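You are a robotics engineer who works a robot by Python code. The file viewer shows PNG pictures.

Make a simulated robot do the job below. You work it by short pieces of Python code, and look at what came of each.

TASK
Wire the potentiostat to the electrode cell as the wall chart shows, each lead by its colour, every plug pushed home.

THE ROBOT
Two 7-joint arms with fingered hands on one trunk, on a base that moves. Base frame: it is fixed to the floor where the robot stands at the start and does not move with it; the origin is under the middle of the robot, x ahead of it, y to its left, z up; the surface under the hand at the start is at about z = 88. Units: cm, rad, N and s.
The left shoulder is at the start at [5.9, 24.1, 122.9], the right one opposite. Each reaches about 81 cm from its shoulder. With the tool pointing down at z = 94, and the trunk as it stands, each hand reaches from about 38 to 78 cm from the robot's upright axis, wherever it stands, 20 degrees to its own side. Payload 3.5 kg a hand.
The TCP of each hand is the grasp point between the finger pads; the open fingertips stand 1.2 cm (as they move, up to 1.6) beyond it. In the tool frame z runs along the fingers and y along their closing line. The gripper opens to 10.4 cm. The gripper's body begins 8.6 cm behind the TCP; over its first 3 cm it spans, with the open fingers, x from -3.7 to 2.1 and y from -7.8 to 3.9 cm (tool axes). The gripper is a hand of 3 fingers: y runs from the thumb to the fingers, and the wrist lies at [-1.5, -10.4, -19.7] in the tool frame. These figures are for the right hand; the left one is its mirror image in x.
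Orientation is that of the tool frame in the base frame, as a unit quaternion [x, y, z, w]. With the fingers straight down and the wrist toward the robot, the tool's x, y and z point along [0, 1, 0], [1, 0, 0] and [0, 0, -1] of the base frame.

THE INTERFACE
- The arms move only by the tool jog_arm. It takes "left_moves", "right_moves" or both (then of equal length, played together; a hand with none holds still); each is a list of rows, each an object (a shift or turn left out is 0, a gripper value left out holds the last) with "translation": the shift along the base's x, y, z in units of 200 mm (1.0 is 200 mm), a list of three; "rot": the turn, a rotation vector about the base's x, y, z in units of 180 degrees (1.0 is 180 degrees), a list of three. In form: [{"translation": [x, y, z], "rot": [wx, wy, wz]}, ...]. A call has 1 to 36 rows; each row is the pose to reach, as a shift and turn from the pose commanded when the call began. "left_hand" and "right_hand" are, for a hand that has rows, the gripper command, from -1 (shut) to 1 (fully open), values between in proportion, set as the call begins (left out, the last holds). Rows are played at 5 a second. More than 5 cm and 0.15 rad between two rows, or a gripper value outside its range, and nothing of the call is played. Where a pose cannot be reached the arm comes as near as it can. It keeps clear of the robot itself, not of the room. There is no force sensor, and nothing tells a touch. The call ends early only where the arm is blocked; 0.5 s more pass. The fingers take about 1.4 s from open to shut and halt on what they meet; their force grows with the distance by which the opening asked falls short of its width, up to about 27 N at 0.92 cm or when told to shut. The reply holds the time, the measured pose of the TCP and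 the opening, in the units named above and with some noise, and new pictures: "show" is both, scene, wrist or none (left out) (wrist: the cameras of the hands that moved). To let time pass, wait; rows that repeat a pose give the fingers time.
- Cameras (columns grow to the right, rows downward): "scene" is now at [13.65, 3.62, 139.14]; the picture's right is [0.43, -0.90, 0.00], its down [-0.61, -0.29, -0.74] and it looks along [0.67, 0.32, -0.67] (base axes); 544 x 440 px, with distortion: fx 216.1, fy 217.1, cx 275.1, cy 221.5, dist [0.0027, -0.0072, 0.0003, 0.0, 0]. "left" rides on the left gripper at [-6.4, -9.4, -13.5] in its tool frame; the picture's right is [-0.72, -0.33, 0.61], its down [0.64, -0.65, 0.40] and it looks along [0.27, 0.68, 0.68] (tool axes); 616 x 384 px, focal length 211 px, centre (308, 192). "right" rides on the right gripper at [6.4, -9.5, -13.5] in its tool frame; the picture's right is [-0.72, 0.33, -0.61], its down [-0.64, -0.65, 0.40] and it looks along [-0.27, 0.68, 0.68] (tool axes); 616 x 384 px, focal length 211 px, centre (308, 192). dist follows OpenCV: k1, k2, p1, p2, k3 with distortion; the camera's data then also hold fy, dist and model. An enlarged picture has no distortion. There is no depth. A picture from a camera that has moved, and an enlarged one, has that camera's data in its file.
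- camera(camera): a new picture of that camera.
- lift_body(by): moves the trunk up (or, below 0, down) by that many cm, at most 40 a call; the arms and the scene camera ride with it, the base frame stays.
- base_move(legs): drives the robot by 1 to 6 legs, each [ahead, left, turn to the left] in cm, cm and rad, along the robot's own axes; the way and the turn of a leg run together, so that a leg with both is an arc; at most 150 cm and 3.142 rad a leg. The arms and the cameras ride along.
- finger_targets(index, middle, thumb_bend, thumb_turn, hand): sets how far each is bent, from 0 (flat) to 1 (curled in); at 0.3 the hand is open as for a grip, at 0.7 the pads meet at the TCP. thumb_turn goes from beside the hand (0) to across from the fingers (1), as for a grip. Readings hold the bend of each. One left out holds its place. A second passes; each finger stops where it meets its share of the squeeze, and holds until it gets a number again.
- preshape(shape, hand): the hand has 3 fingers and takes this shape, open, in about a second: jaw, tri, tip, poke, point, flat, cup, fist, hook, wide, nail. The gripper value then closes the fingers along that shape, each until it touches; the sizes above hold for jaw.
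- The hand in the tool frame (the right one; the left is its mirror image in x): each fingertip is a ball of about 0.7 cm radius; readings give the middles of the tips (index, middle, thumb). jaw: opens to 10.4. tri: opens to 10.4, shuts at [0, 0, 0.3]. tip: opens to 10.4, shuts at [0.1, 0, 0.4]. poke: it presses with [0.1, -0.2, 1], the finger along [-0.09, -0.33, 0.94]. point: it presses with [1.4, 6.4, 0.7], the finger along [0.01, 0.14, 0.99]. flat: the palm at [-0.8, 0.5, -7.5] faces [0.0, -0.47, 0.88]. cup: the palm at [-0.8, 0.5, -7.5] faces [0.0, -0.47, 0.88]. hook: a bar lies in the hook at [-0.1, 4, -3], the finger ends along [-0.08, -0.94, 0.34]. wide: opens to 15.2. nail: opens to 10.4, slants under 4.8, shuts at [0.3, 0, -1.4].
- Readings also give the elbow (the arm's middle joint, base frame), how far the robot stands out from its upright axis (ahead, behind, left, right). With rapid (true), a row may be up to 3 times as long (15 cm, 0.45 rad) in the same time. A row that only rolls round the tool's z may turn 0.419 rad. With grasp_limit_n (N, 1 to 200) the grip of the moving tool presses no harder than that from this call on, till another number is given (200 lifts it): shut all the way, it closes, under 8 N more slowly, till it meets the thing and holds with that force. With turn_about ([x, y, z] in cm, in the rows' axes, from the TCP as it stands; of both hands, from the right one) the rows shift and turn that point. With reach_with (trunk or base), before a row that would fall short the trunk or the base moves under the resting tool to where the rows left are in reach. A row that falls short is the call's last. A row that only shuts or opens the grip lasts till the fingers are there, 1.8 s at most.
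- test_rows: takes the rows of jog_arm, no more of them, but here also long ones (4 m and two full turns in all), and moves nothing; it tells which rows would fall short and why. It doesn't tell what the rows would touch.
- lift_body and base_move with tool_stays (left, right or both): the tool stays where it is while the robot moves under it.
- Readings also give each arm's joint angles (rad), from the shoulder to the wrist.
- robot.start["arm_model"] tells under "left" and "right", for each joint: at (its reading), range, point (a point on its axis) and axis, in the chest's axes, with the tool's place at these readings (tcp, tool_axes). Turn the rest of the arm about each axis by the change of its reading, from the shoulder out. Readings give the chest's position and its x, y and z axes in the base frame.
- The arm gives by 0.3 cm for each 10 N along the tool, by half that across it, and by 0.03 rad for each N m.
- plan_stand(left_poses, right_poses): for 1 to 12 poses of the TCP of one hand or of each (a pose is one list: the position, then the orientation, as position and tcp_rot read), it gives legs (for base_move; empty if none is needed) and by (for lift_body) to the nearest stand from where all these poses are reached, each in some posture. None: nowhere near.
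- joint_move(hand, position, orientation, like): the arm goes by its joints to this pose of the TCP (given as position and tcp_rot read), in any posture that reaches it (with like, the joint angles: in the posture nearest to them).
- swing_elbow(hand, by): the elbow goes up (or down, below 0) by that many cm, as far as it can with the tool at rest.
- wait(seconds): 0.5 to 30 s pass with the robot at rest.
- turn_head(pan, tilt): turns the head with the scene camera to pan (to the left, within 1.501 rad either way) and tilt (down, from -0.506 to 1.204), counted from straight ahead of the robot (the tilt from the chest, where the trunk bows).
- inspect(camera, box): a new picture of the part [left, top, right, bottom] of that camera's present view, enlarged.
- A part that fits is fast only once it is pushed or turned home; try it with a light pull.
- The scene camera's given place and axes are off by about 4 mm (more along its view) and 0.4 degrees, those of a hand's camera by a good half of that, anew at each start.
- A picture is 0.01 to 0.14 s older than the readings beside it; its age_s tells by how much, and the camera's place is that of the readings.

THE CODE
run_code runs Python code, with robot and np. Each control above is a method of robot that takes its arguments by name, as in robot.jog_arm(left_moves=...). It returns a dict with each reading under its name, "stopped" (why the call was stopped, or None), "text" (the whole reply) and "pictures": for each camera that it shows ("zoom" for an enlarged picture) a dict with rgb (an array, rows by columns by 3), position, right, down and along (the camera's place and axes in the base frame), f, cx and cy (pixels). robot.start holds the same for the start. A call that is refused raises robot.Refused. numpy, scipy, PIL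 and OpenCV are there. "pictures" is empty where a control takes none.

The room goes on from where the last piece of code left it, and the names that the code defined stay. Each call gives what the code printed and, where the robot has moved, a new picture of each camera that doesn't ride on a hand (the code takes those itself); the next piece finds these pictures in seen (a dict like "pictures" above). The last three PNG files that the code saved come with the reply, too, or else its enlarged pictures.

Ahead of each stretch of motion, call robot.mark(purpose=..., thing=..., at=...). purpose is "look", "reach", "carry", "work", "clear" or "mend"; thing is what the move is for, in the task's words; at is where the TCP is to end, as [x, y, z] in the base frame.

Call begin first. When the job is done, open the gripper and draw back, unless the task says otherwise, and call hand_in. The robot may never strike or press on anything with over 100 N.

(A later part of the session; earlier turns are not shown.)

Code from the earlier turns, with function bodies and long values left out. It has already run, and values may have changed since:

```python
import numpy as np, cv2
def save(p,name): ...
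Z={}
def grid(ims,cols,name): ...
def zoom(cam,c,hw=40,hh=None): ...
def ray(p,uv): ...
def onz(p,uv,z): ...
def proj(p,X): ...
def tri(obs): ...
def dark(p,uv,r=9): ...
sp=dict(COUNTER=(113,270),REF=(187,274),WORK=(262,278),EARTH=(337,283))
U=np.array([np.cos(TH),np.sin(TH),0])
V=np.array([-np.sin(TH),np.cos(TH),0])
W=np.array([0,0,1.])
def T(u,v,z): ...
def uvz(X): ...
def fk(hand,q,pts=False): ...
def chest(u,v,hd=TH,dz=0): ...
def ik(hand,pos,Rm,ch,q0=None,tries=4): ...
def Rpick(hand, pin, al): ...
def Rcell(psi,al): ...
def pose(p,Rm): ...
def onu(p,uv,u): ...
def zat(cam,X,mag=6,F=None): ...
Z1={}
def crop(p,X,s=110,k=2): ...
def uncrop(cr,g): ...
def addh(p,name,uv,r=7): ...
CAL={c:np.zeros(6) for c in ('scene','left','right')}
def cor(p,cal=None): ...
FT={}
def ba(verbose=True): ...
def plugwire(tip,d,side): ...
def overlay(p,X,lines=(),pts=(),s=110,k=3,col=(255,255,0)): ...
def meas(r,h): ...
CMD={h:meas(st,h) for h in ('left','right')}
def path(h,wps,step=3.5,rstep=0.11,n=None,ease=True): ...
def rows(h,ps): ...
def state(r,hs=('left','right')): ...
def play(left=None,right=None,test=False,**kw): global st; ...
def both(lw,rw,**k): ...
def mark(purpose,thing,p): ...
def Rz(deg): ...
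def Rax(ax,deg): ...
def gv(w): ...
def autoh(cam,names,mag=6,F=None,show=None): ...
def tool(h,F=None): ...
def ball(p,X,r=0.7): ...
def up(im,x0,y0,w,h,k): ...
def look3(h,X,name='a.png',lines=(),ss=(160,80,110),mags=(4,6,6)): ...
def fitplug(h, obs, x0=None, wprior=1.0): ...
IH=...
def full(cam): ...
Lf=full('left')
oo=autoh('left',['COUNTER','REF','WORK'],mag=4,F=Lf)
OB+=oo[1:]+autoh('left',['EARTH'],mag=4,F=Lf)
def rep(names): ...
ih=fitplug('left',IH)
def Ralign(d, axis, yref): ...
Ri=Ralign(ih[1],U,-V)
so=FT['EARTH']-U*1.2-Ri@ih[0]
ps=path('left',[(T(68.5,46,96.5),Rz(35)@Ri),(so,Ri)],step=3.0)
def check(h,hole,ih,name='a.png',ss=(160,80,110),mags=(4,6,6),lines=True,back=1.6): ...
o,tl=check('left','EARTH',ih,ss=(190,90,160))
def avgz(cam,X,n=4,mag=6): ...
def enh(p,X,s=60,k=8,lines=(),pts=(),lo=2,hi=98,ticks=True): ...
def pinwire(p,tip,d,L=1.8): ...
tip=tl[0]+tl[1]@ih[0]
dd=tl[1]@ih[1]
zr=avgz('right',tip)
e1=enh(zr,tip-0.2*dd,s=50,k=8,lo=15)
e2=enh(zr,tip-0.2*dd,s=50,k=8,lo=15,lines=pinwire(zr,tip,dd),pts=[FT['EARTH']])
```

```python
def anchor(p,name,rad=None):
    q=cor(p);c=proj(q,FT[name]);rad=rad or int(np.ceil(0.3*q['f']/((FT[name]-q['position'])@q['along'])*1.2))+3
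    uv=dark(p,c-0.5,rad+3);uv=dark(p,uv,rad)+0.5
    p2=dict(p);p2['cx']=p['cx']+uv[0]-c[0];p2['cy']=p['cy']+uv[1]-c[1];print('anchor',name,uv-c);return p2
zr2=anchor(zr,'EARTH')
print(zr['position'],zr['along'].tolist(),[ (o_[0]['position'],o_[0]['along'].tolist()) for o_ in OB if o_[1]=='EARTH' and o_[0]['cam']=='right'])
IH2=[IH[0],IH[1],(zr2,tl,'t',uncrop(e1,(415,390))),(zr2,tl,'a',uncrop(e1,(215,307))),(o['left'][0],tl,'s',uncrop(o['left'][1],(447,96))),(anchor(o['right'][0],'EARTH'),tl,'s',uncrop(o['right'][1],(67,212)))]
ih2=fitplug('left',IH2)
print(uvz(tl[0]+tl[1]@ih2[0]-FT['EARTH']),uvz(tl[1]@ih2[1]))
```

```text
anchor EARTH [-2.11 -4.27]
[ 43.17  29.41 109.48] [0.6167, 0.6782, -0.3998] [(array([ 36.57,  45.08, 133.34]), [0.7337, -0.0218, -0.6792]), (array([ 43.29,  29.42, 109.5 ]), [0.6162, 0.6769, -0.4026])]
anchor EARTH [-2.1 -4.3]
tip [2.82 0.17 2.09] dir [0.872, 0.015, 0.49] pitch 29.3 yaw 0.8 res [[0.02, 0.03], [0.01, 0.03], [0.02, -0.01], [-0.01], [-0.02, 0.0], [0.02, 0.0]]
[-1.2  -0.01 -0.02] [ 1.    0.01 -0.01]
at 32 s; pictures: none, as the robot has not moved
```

```python
ih=ih2
mark('work','green plug into EARTH',CMD['left'][0]+U*3.0)
r=play(left=path('left',[(CMD['left'][0]+U*0.95+W*0.02,CMD['left'][1])],step=0.5))
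def fine(h,hole,ih,cams,name='a.png',s=50,k=8):
    tl=tool(h);tip=tl[0]+tl[1]@ih[0];dd=tl[1]@ih[1];print('tip-hole',uvz(tip-FT[hole]),'dir',np.round(uvz(dd),3).tolist());ims=[];out={}
    for cam in cams:
        z_=avgz(cam,tip,3)
        try: z_=anchor(z_,hole)
        except Exception as e: print(e)
        e1=enh(z_,tip-0.2*dd,s=s,k=k,lo=15);e2=enh(z_,tip-0.2*dd,s=s,k=k,lo=15,lines=pinwire(z_,tip,dd),pts=[FT[hole]])
        ims+=[e1[0],e2[0]];out[cam]=(z_,e1)
    grid(ims,2,name);return out,tl
f,tl=fine('left','EARTH',ih,['right'])
```

```text
left uvz [72.5  42.9  92.35] err [ 0.09 -0.06 -0.15] rot err deg [-0.01 -0.12  0.01] w 0.93 tips [[-0.09, 1.05, 0.3], [0.87, -0.29, -5.82], [-0.03, -0.95, 0.18]] q [0.918, 0.696, -0.702, 1.368, 1.428, -1.079, -1.422] elbow [ 37.48  61.08 107.86]
stopped None chest [ 16.02  19.22 123.22]
tip-hole [-0.21 -0.18  0.02] dir [1.0, 0.016, -0.011]
anchor EARTH [-1.91 -4.3 ]
at 33 s; pictures: scene, a.png
```

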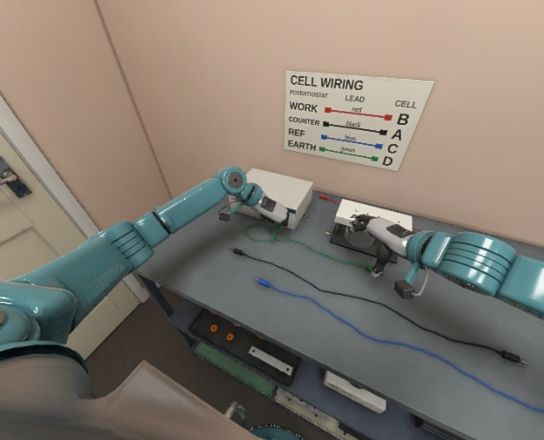

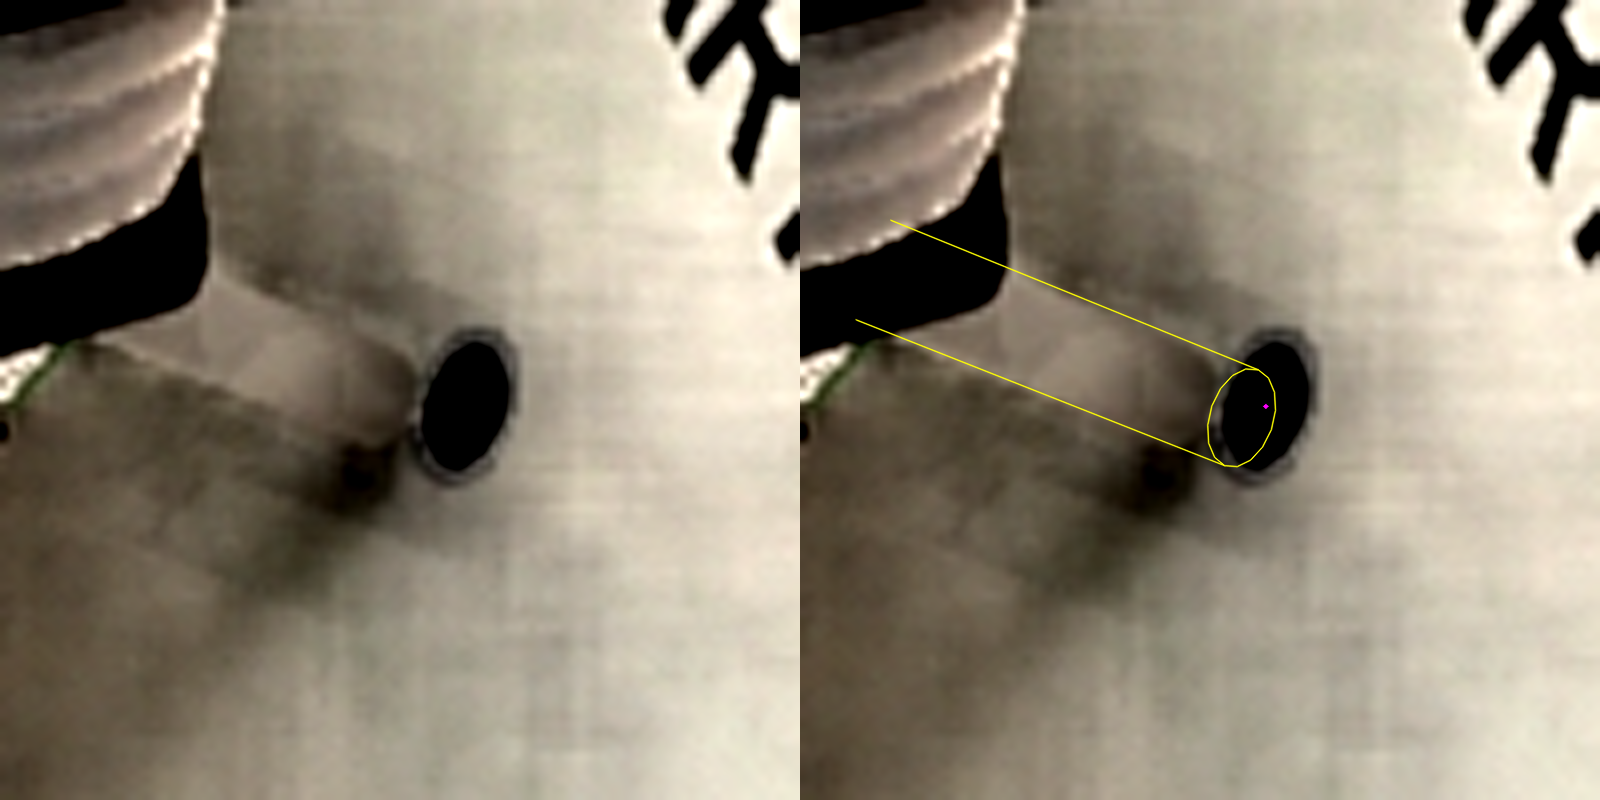

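```python
p0,R0=CMD['left'];p1=p0+W*0.04+V*0.02
r=play(left=[(p1+U*0.15,R0),(p1+U*0.35,R0),(p1+U*0.55,R0),(p1+U*0.75,R0)])
f,tl=fine('left','EARTH',ih,['right'],s=66,k=6)
```

```text
left uvz [72.7  42.74 92.53] err [-0.45 -0.24 -0.01] rot err deg [-0.24  0.09 -0.16] w 0.92 tips [[-0.09, 1.05, 0.3], [0.87, -0.29, -5.82], [-0.27, -1.04, 0.18]] q [0.934, 0.681, -0.703, 1.337, 1.435, -1.091, -1.436] elbow [ 38.    60.6  107.76]
stopped None chest [ 15.93  19.26 123.11]
tip-hole [ 0.11 -0.26  0.02] dir [1.0, 0.012, -0.018]
anchor EARTH [-3.36 -7.37]
at 34 s; pictures: scene, a.png
```

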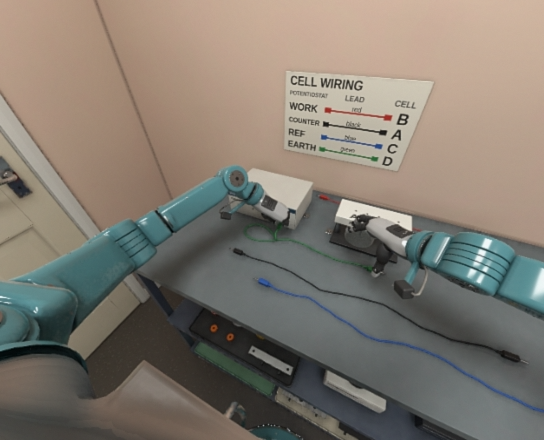

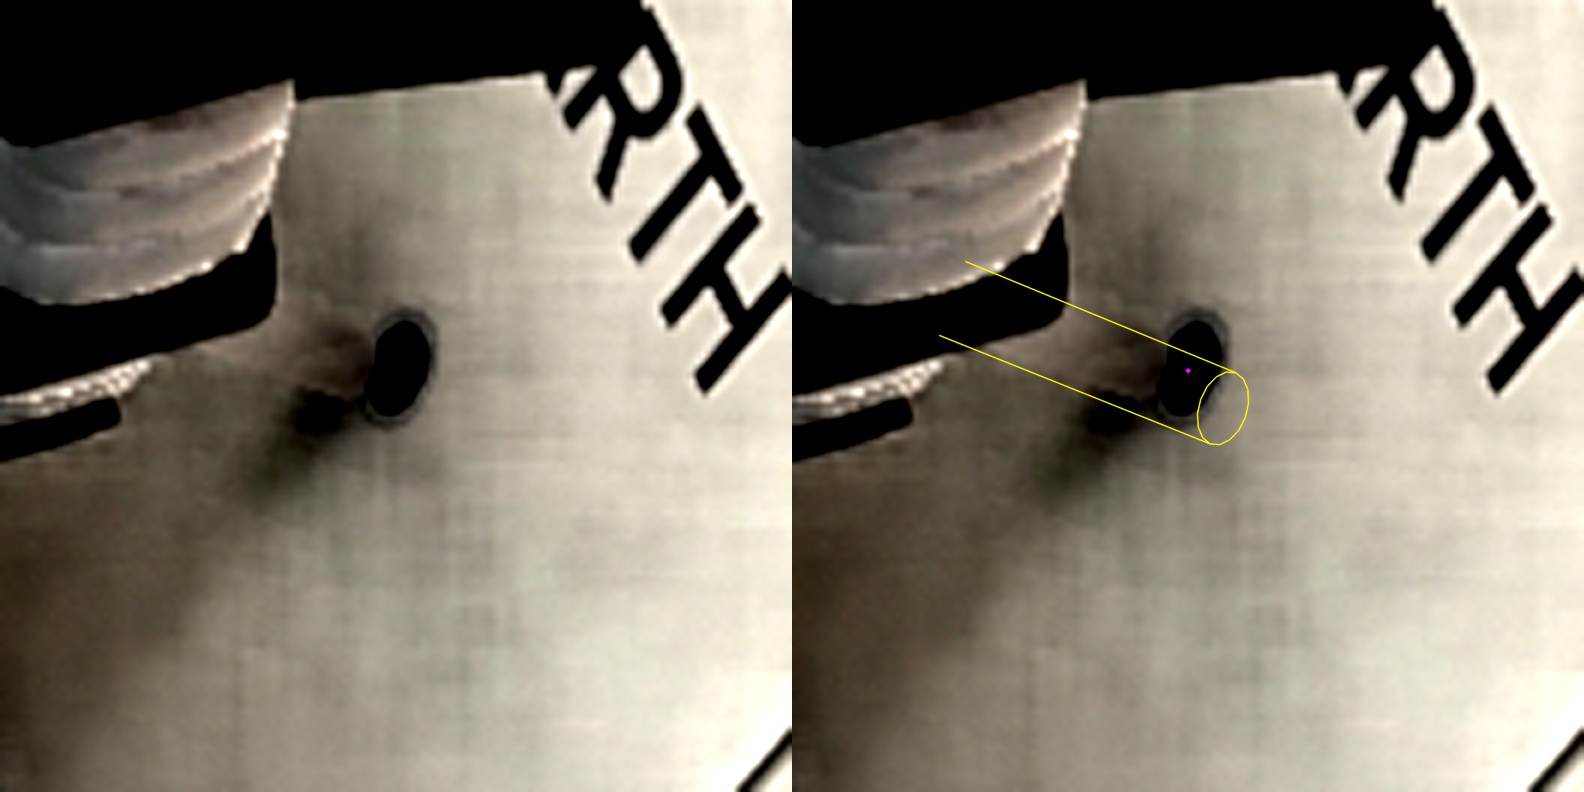

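```python
z_,e=f['right'];q=cor(z_)
for ax,n in ((U,'U'),(V,'V'),(W,'Z')): print(n,(proj(q,FT['EARTH']+ax*.1)-proj(q,FT['EARTH']))*10*6)
print(uvz(onu(q,uncrop(e,(345,368)),FT['EARTH']@U)-FT['EARTH']))
zr=z_;im=enh(zr,FT['EARTH']-0.3*U,s=32,k=14,lo=2,hi=70)
save({'rgb':im[0]},'b.png')
o,tl=check('left','EARTH',ih,ss=(190,90,160))
```

```text
U [147.88  58.55]
V [ -61.3 -127.8]
Z [ 108.77 -131.45]
[-0.    0.32 -0.29]
tip-hole uvz [ 0.11 -0.26  0.02] dir uvz [1.0, 0.012, -0.018] tool err [-0.36 -0.27 -0.  ]
at 34 s; pictures: b.png, a.png
```

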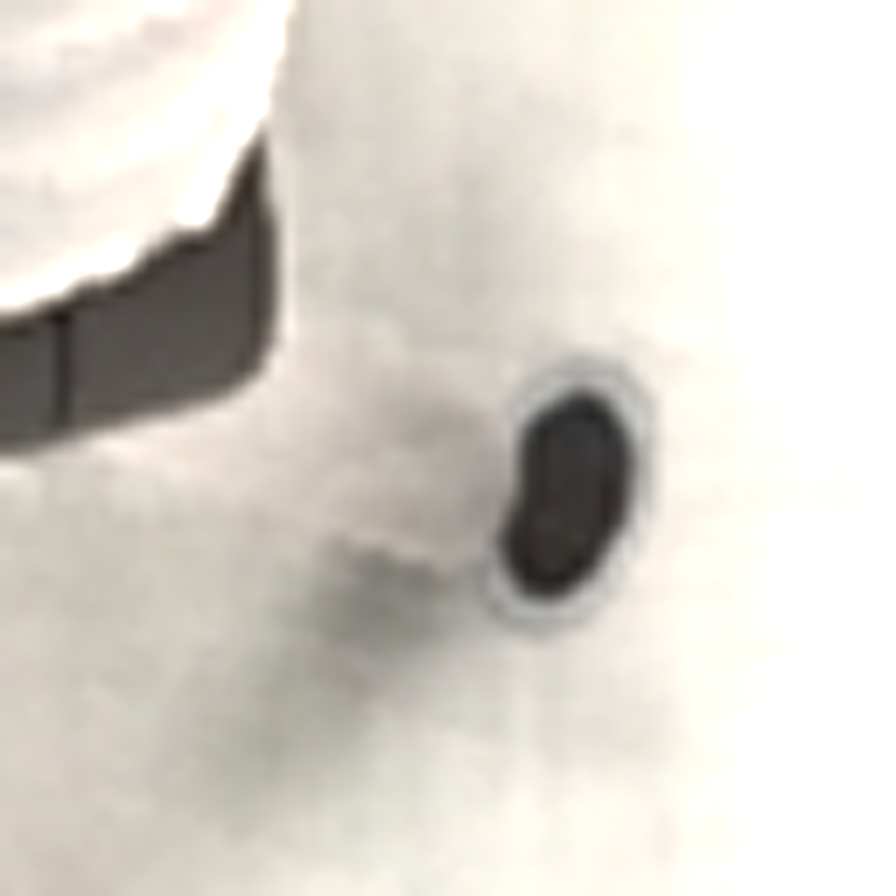

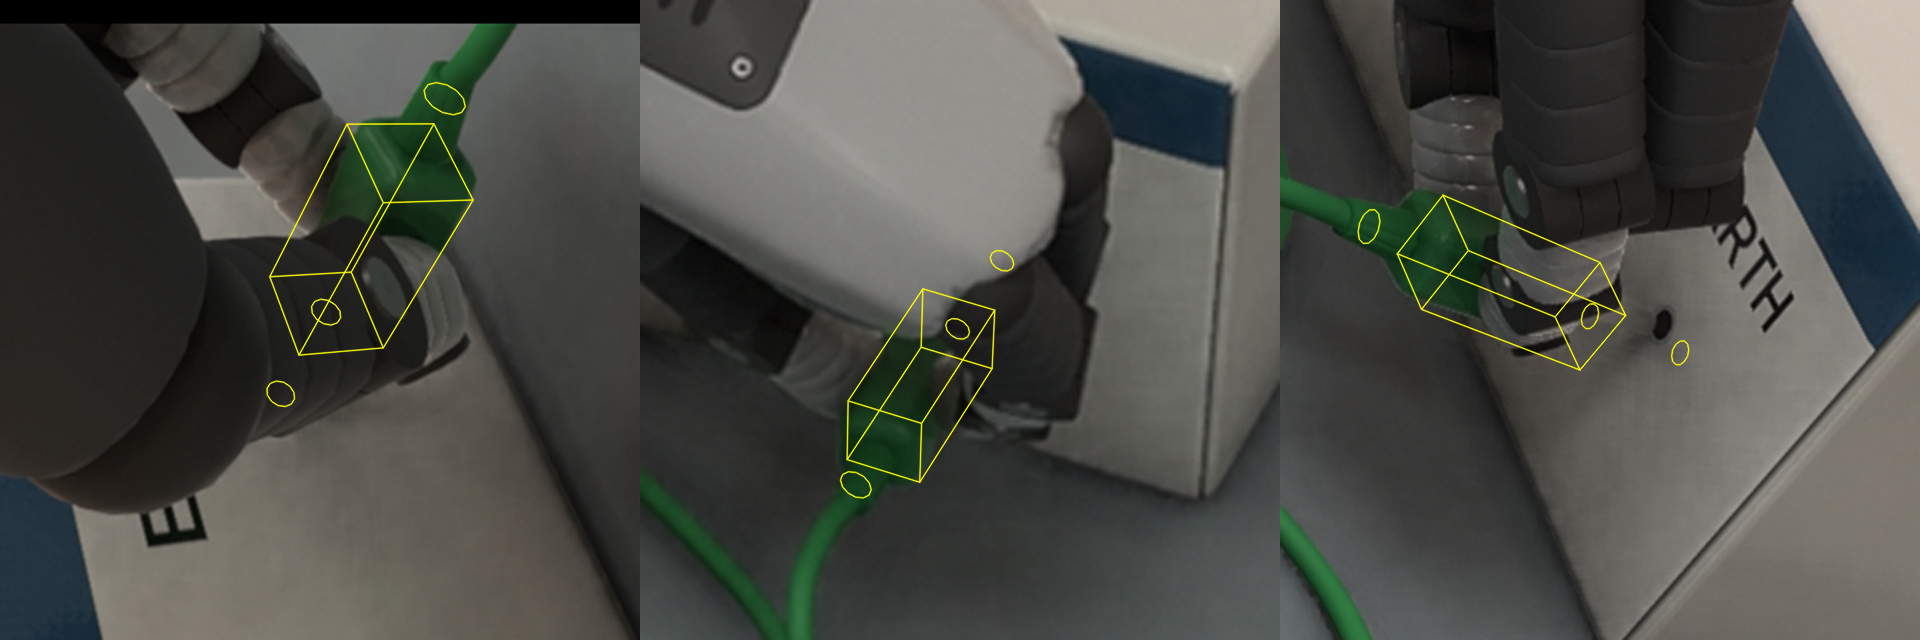

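```python
mark('mend','green plug into EARTH',p1)
p2=p1+W*0.16-V*0.12-U*0.05
r=play(left=[(p1+U*0.3,R0),(p1-U*0.05,R0),(p2,R0)])
def fine(h,hole,ih,cams,name='a.png',s=36,k=12,hi=70,axis=None):
    tl=tool(h);tip=tl[0]+tl[1]@ih[0];dd=tl[1]@ih[1];print('tip-hole',uvz(tip-FT[hole]),'dir',np.round(uvz(dd),3).tolist());ims=[];out={}
    ax=U if hole in sp else -W
    for cam in cams:
        z_=avgz(cam,tip,3)
        try: z_=anchor(z_,hole)
        except Exception as e: print(e)
        c=(tip+FT[hole])/2-0.25*ax
        e1=enh(z_,c,s=s,k=k,lo=8,hi=hi);e2=enh(z_,c,s=s,k=k,lo=8,hi=hi,lines=pinwire(z_,FT[hole],ax),pts=[FT[hole]-ax*x for x in (0,.2,.4,.6,.8,1.0)])
        ims+=[e1[0],e2[0]];out[cam]=(z_,e1)
    grid(ims,2,name);return out,tl
f,tl=fine('left','EARTH',ih,['right'],hi=90)
o,tl=check('left','EARTH',ih,ss=(190,90,160),name='b.png')
```

```text
left uvz [72.46 43.01 92.62] err [ 0.11  0.15 -0.08] rot err deg [ 0.08 -0.13  0.17] w 0.9 tips [[-0.09, 1.05, 0.3], [0.87, -0.29, -5.82], [-0.11, -1.02, 0.32]] q [0.918, 0.698, -0.7, 1.379, 1.424, -1.082, -1.412] elbow [ 37.35  61.24 107.78]
stopped None chest [ 15.92  19.13 123.  ]
tip-hole [-0.16 -0.18  0.34] dir [1.0, 0.017, -0.012]
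anchor EARTH [-2.28 -4.47]
tip-hole uvz [-0.16 -0.18  0.34] dir uvz [1.0, 0.017, -0.012] tool err [ 0.16 -0.09  0.14]
at 35 s; pictures: scene, a.png, b.png
```

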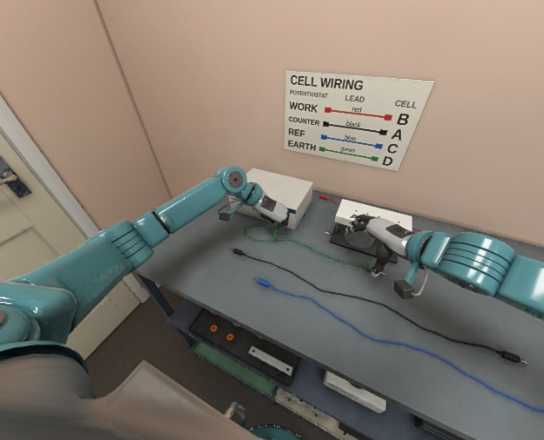

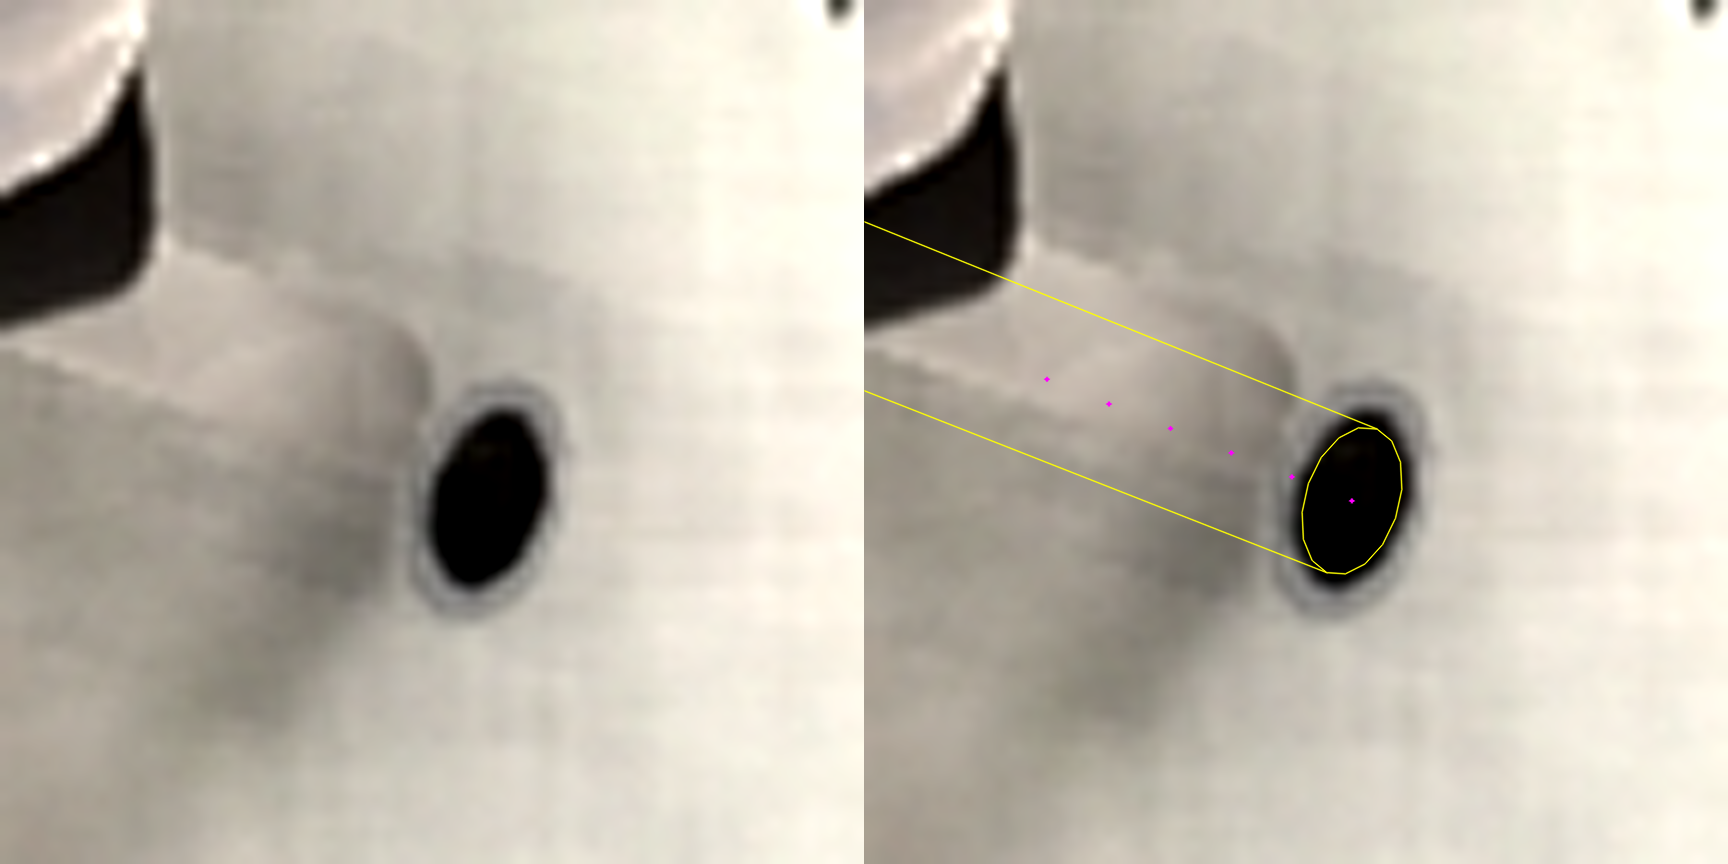

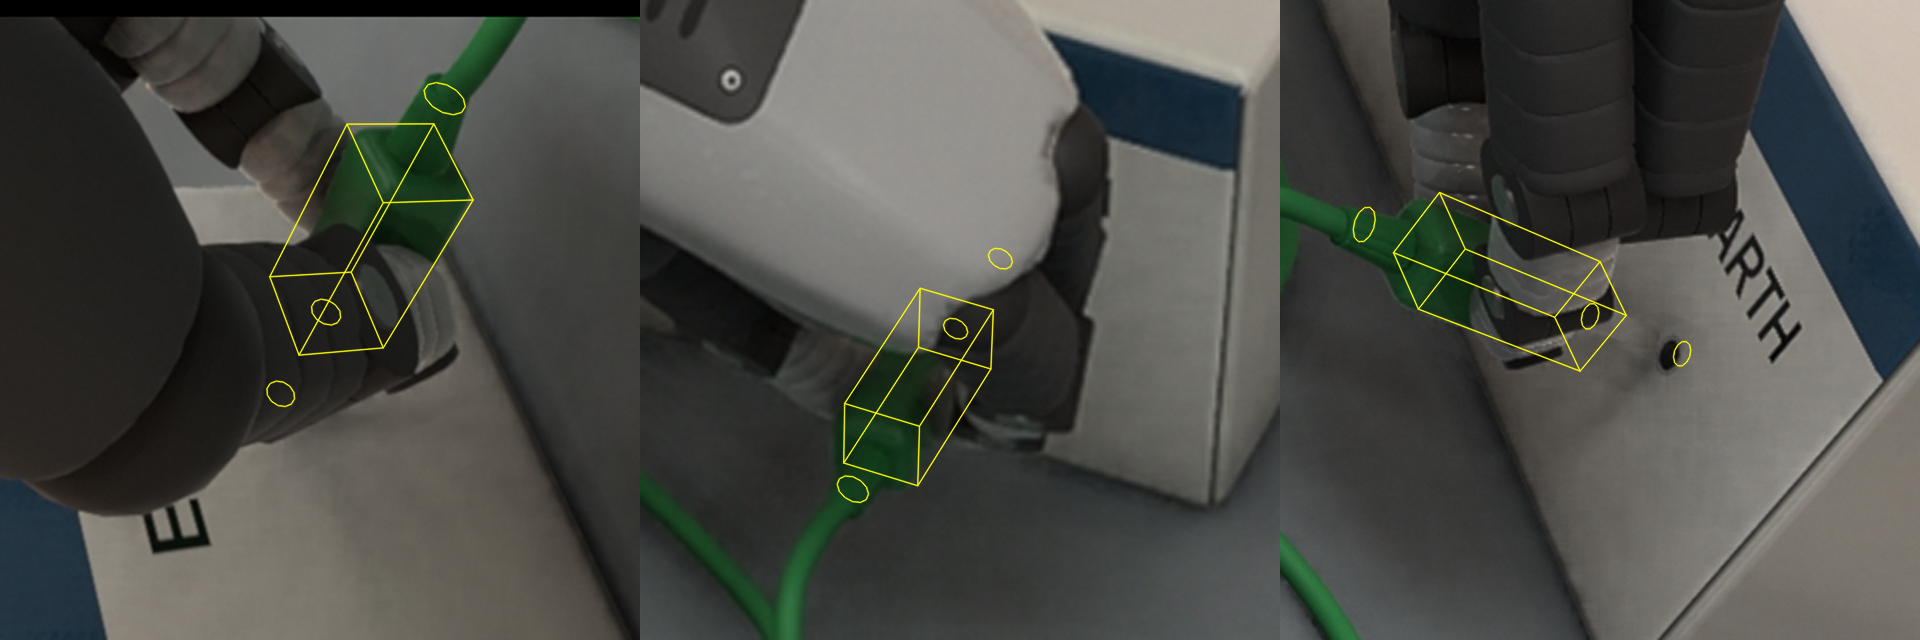

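```python
p3=p2-V*0.2-W*0.05
r=play(left=[(p3,R0),(p3+U*0.15,R0),(p3+U*0.3,R0),(p3+U*0.42,R0)])
f,tl=fine('left','EARTH',ih,['right'],hi=90)
```

```text
left uvz [72.76 42.61 92.58] err [-0.01 -0.05 -0.07] rot err deg [0.05 0.   0.15] w 0.9 tips [[-0.09, 1.05, 0.3], [0.87, -0.29, -5.82], [-0.11, -1.02, 0.32]] q [0.929, 0.684, -0.703, 1.356, 1.422, -1.084, -1.421] elbow [ 37.7   60.7  107.61]
stopped None chest [ 15.9   19.12 123.  ]
tip-hole [ 0.08 -0.49  0.12] dir [1.0, 0.015, -0.011]
anchor EARTH [-1.12 -2.11]
at 36 s; pictures: scene, a.png
```

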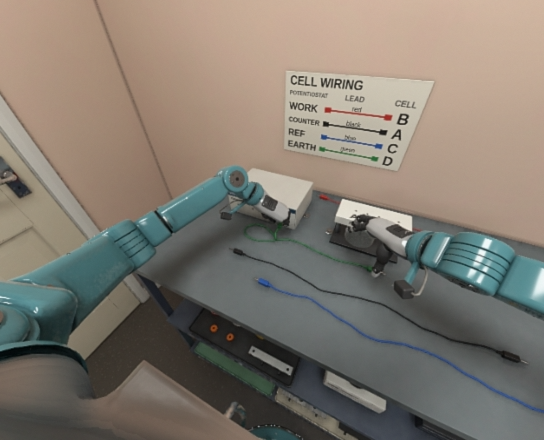

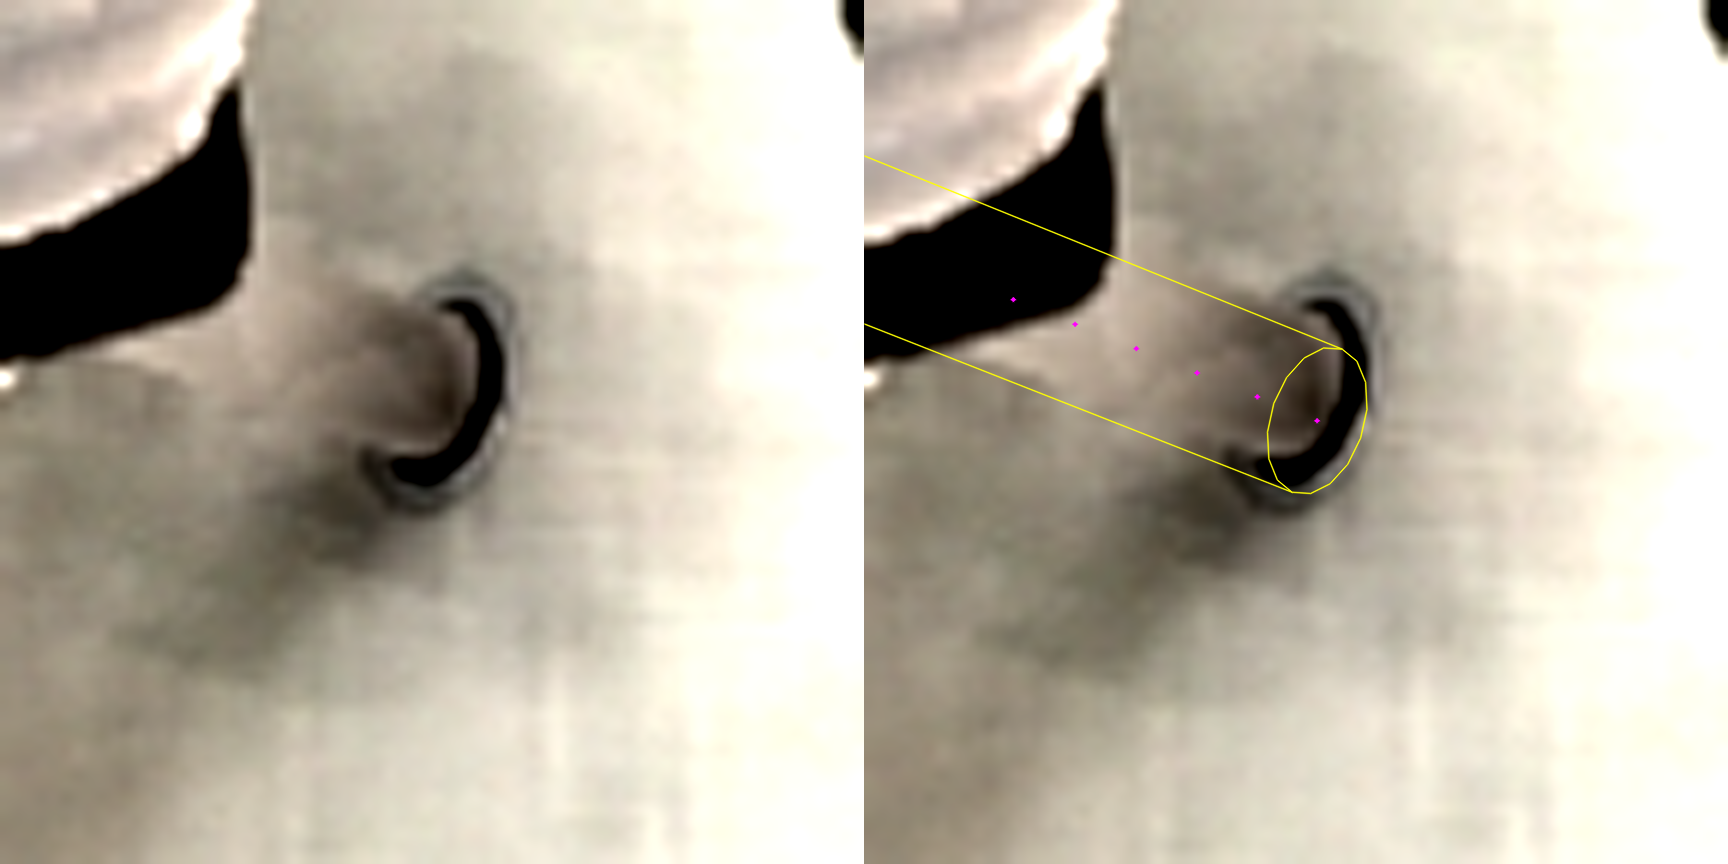

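```python
mark('work','green plug into EARTH',p3+U*2.3)
p4=CMD['left'][0]
r=play(left=[(p4+U*0.25,R0),(p4+U*0.5+V*0.03,R0),(p4+U*0.75+V*0.08,R0),(p4+U*1.0+V*0.12,R0)])
o,tl=check('left','EARTH',ih,ss=(190,90,130),lines=False)
```

```text
left uvz [73.77 42.78 92.65] err [-0. -0.  0.] rot err deg [ 0.   -0.01 -0.09] w 0.9 tips [[-0.09, 1.05, 0.3], [0.87, -0.29, -5.82], [-0.03, -0.97, 0.19]] q [0.956, 0.66, -0.705, 1.297, 1.429, -1.096, -1.452] elbow [ 38.12  60.24 108.14]
stopped None chest [ 15.87  19.12 123.  ]
tip-hole uvz [ 0.9  -0.37  0.17] dir uvz [1.0, 0.013, -0.013] tool err [-0.19 -0.19  0.03]
at 37 s; pictures: scene, a.png
```

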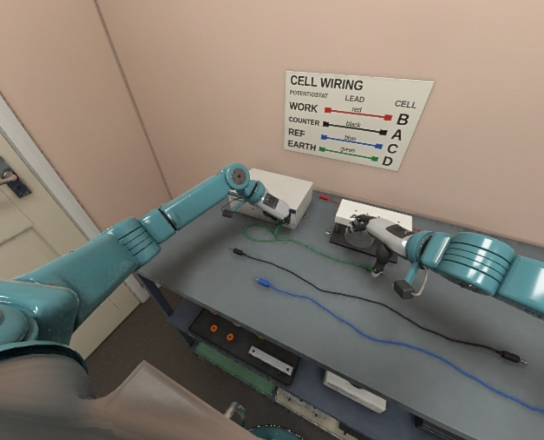

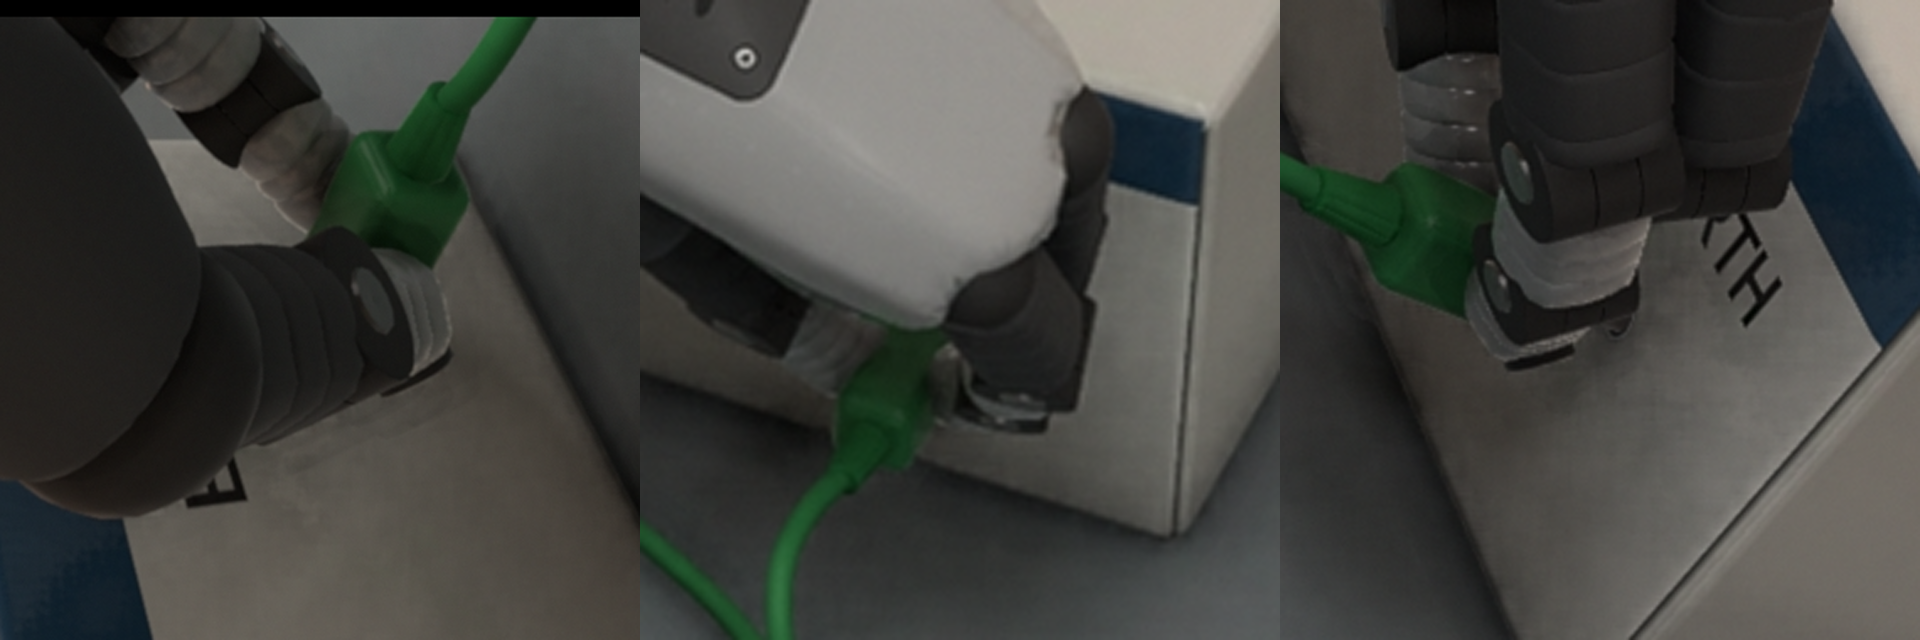

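```python
p5=CMD['left'][0]
r=play(left=[(p5+U*x,R0) for x in (0.3,0.6,0.85,1.05,1.25,1.25)])
o,tl=check('left','EARTH',ih,ss=(190,90,130),lines=False)
```

```text
left uvz [74.52 42.71 92.65] err [-0.5  -0.08  0.  ] rot err deg [-0.18  0.33 -0.12] w 0.91 tips [[-0.17, 0.94, 0.31], [0.87, -0.29, -5.82], [-0.14, -1.05, 0.23]] q [0.988, 0.625, -0.709, 1.223, 1.435, -1.11, -1.489] elbow [ 39.27  59.1  108.13]
stopped None chest [ 15.77  19.33 123.18]
tip-hole uvz [ 1.89 -0.38  0.16] dir uvz [1.0, 0.013, -0.02] tool err [-0.45 -0.19  0.03]
at 38 s; pictures: scene, a.png
```

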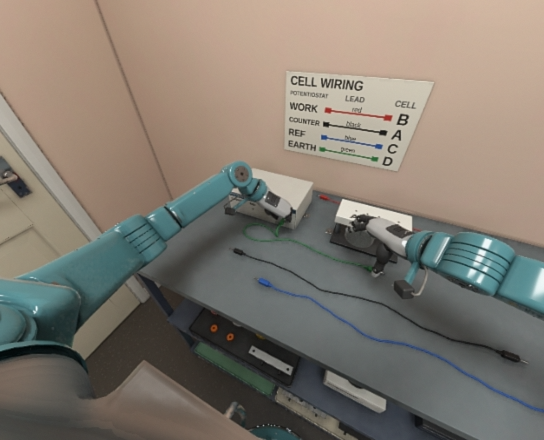

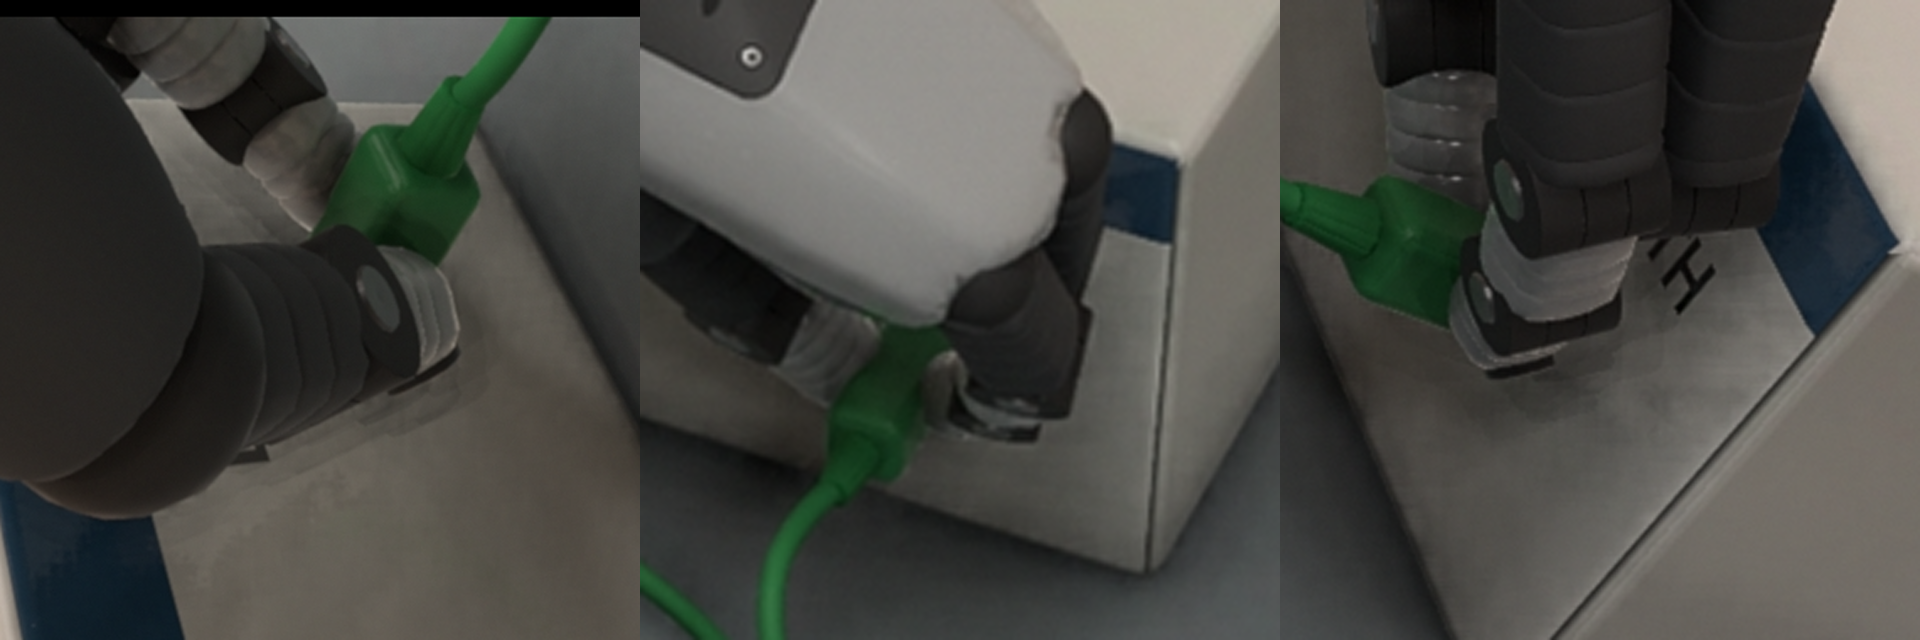

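```python
def register(p,ref,X,r=45):
    # shift p's centre so that the still patch round X lines up with the anchored picture ref (same camera, same place)
    qa=cor(ref);qb=cor(p)
    Hm=lambda q:np.array([[q['f'],0,q['cx']-.5],[0,q['f'],q['cy']-.5],[0,0,1]])@np.array([q['right'],q['down'],q['along']])
    g=lambda q:np.asarray(q['rgb'],np.float32).mean(2)
    a=cv2.warpPerspective(g(ref),Hm(qb)@np.linalg.inv(Hm(qa)),g(p).shape[::-1],flags=cv2.INTER_CUBIC)
    va=X-qa['position'];ca=Hm(qb)@va;ca=ca[:2]/ca[2];cb=proj(qb,X)-.5
    x,y=np.round(ca).astype(int);tp_=a[y-r:y+r+1,x-r:x+r+1];m=14
    win=g(p)[y-r-m:y+r+m+1,x-r-m:x+r+m+1];c=cv2.matchTemplate(win,tp_,cv2.TM_CCOEFF_NORMED);j,i=np.unravel_index(c.argmax(),c.shape)
    sub=lambda a,b,c_:0.5*(a-c_)/(a-2*b+c_)
    sh=np.array([i-m+sub(*c[j,i-1:i+2]),j-m+sub(*c[j-1:j+2,i])])+ca-cb
    p2=dict(p);p2['cx']+=sh[0];p2['cy']+=sh[1];print('register',sh,round(float(c.max()),3));return p2
REFS=anchor(Z1['scene','pot'],'EARTH');REFR=anchor(zr2,'EARTH')
cornS=tri([(cor(REFS),(440,314)),(cor(anchor(Z['pot'],'EARTH')),(401,323))]);print(uvz(cornS[0]),cornS[1])
ctop=T(76.2,38.9,96.9)
zs=avgz('scene',FT['EARTH']-U*1.5,2);zr=avgz('right',FT['EARTH']-U*1.0,2)
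for z_,rf in ((zs,REFS),(zr,REFR)): print(proj(cor(z_),T(76.2,38.9,88.3)),proj(cor(rf),T(76.2,38.9,88.3)),proj(cor(z_),ctop),proj(cor(rf),ctop))
zs=register(zs,REFS,T(76.2,38.9,88.3),25);zr=register(zr,REFR,T(76.2,39.0,96.3),25)
c1=overlay(zs,FT['EARTH']-U*3,plugwire(FT['EARTH']+U*1.8,U,W),s=60,k=7);c2=overlay(zr,FT['EARTH']-U*2.5,plugwire(FT['EARTH']+U*1.8,U,W),s=84,k=5)
grid([c1[0],c2[0]],2,'a.png')
```

```text
anchor EARTH [-0.05  0.32]
anchor EARTH [0. 0.]
anchor EARTH [-0.26  0.11]
[76.31 39.01 88.33] [0.03, 0.03]
[343.43 283.37] [441.2  315.49] [353.35 164.65] [449.3  216.32]
[302.66 377.54] [303.64 375.71] [471.93 185.62] [473.39 183.13]
register [-0.2  -0.44] 0.845
register [-5.28  0.47] 0.992
at 38 s; pictures: a.png
```

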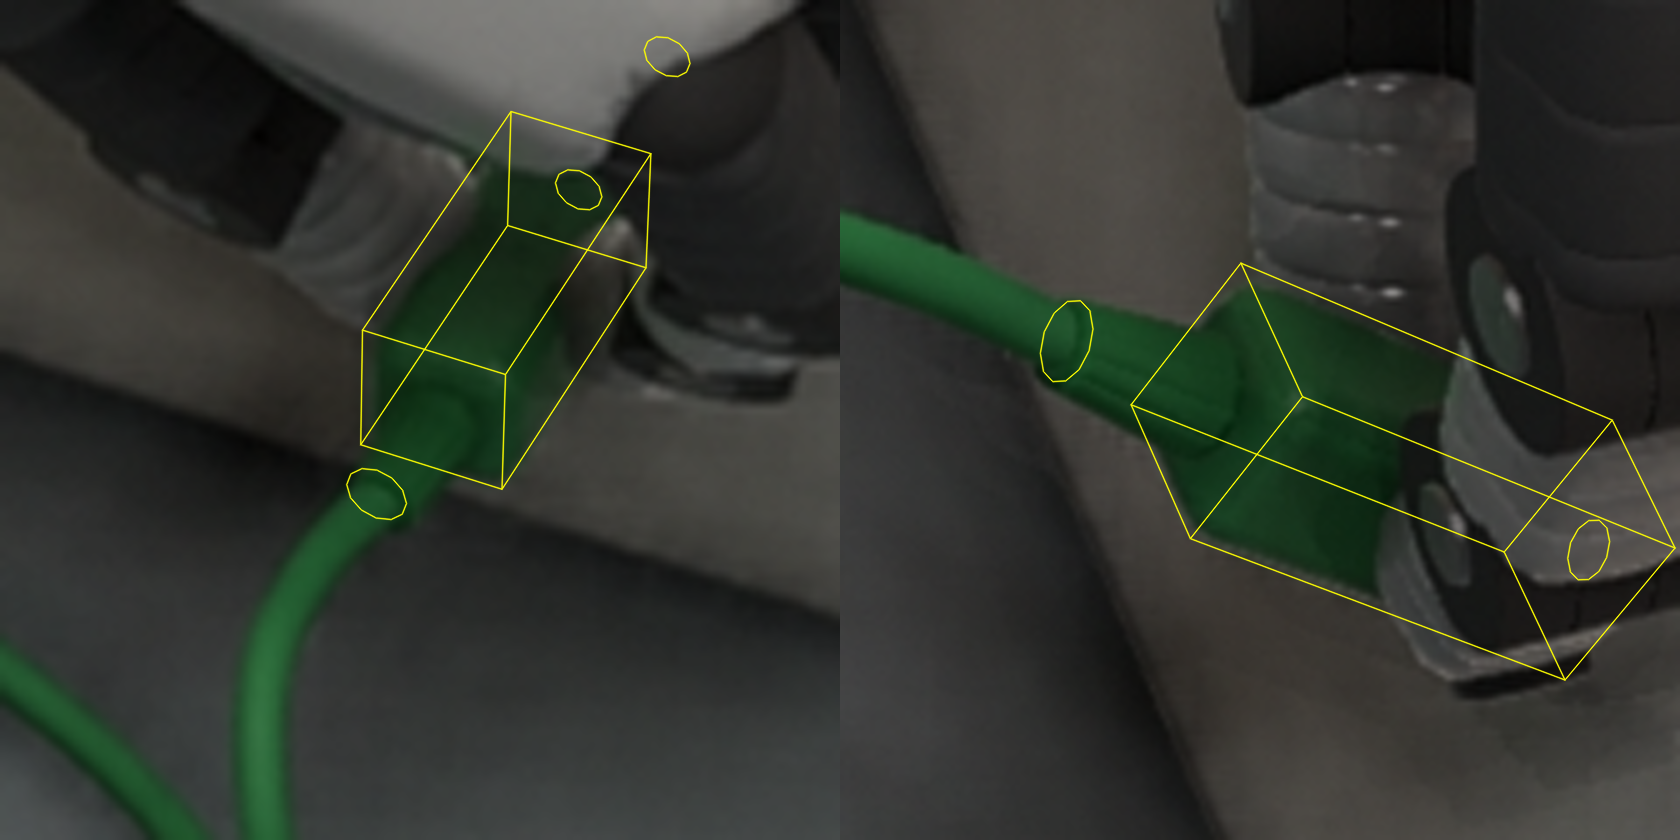

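```python
r=play(left=[(p5+U*x,R0) for x in (0.9,0.65,0.5,0.5)])
def seat(hole,cams,regs,name='a.png'):
    ax=U if hole in sp else -W;ims=[];out={}
    for cam in cams:
        z_=avgz(cam,FT[hole]-ax*1.5,2)
        try: z_=register(z_,regs[cam][0],regs[cam][1],25)
        except Exception as e: print('no register',cam,e)
        q=cor(z_);s=int(2.9*q['f']/((FT[hole]-q['position'])@q['along']));s=min(s,190)
        c=overlay(z_,FT[hole]-ax*2.5,plugwire(FT[hole]+ax*1.8,ax,V),s=s,k=420/s);ims.append(c[0]);out[cam]=(z_,c)
    grid(ims,len(ims),name);return out
REG={'scene':(REFS,T(76.2,38.9,88.3)),'right':(REFR,T(76.2,39.0,96.3))}
se=seat('EARTH',['scene','right'],REG)
```

```text
left uvz [74.39 42.67 92.6 ] err [ 0.12 -0.11 -0.05] rot err deg [ 0.08 -0.11  0.15] w 0.91 tips [[-0.17, 0.94, 0.31], [0.87, -0.29, -5.82], [0.02, -1.05, 0.15]] q [0.97, 0.641, -0.703, 1.258, 1.428, -1.098, -1.471] elbow [ 38.78  59.55 108.16]
stopped None chest [ 16.11  19.23 123.16]
register [0.11 0.08] 0.862
register [-2.59 -6.73] 0.994
at 39 s; pictures: scene, a.png
```

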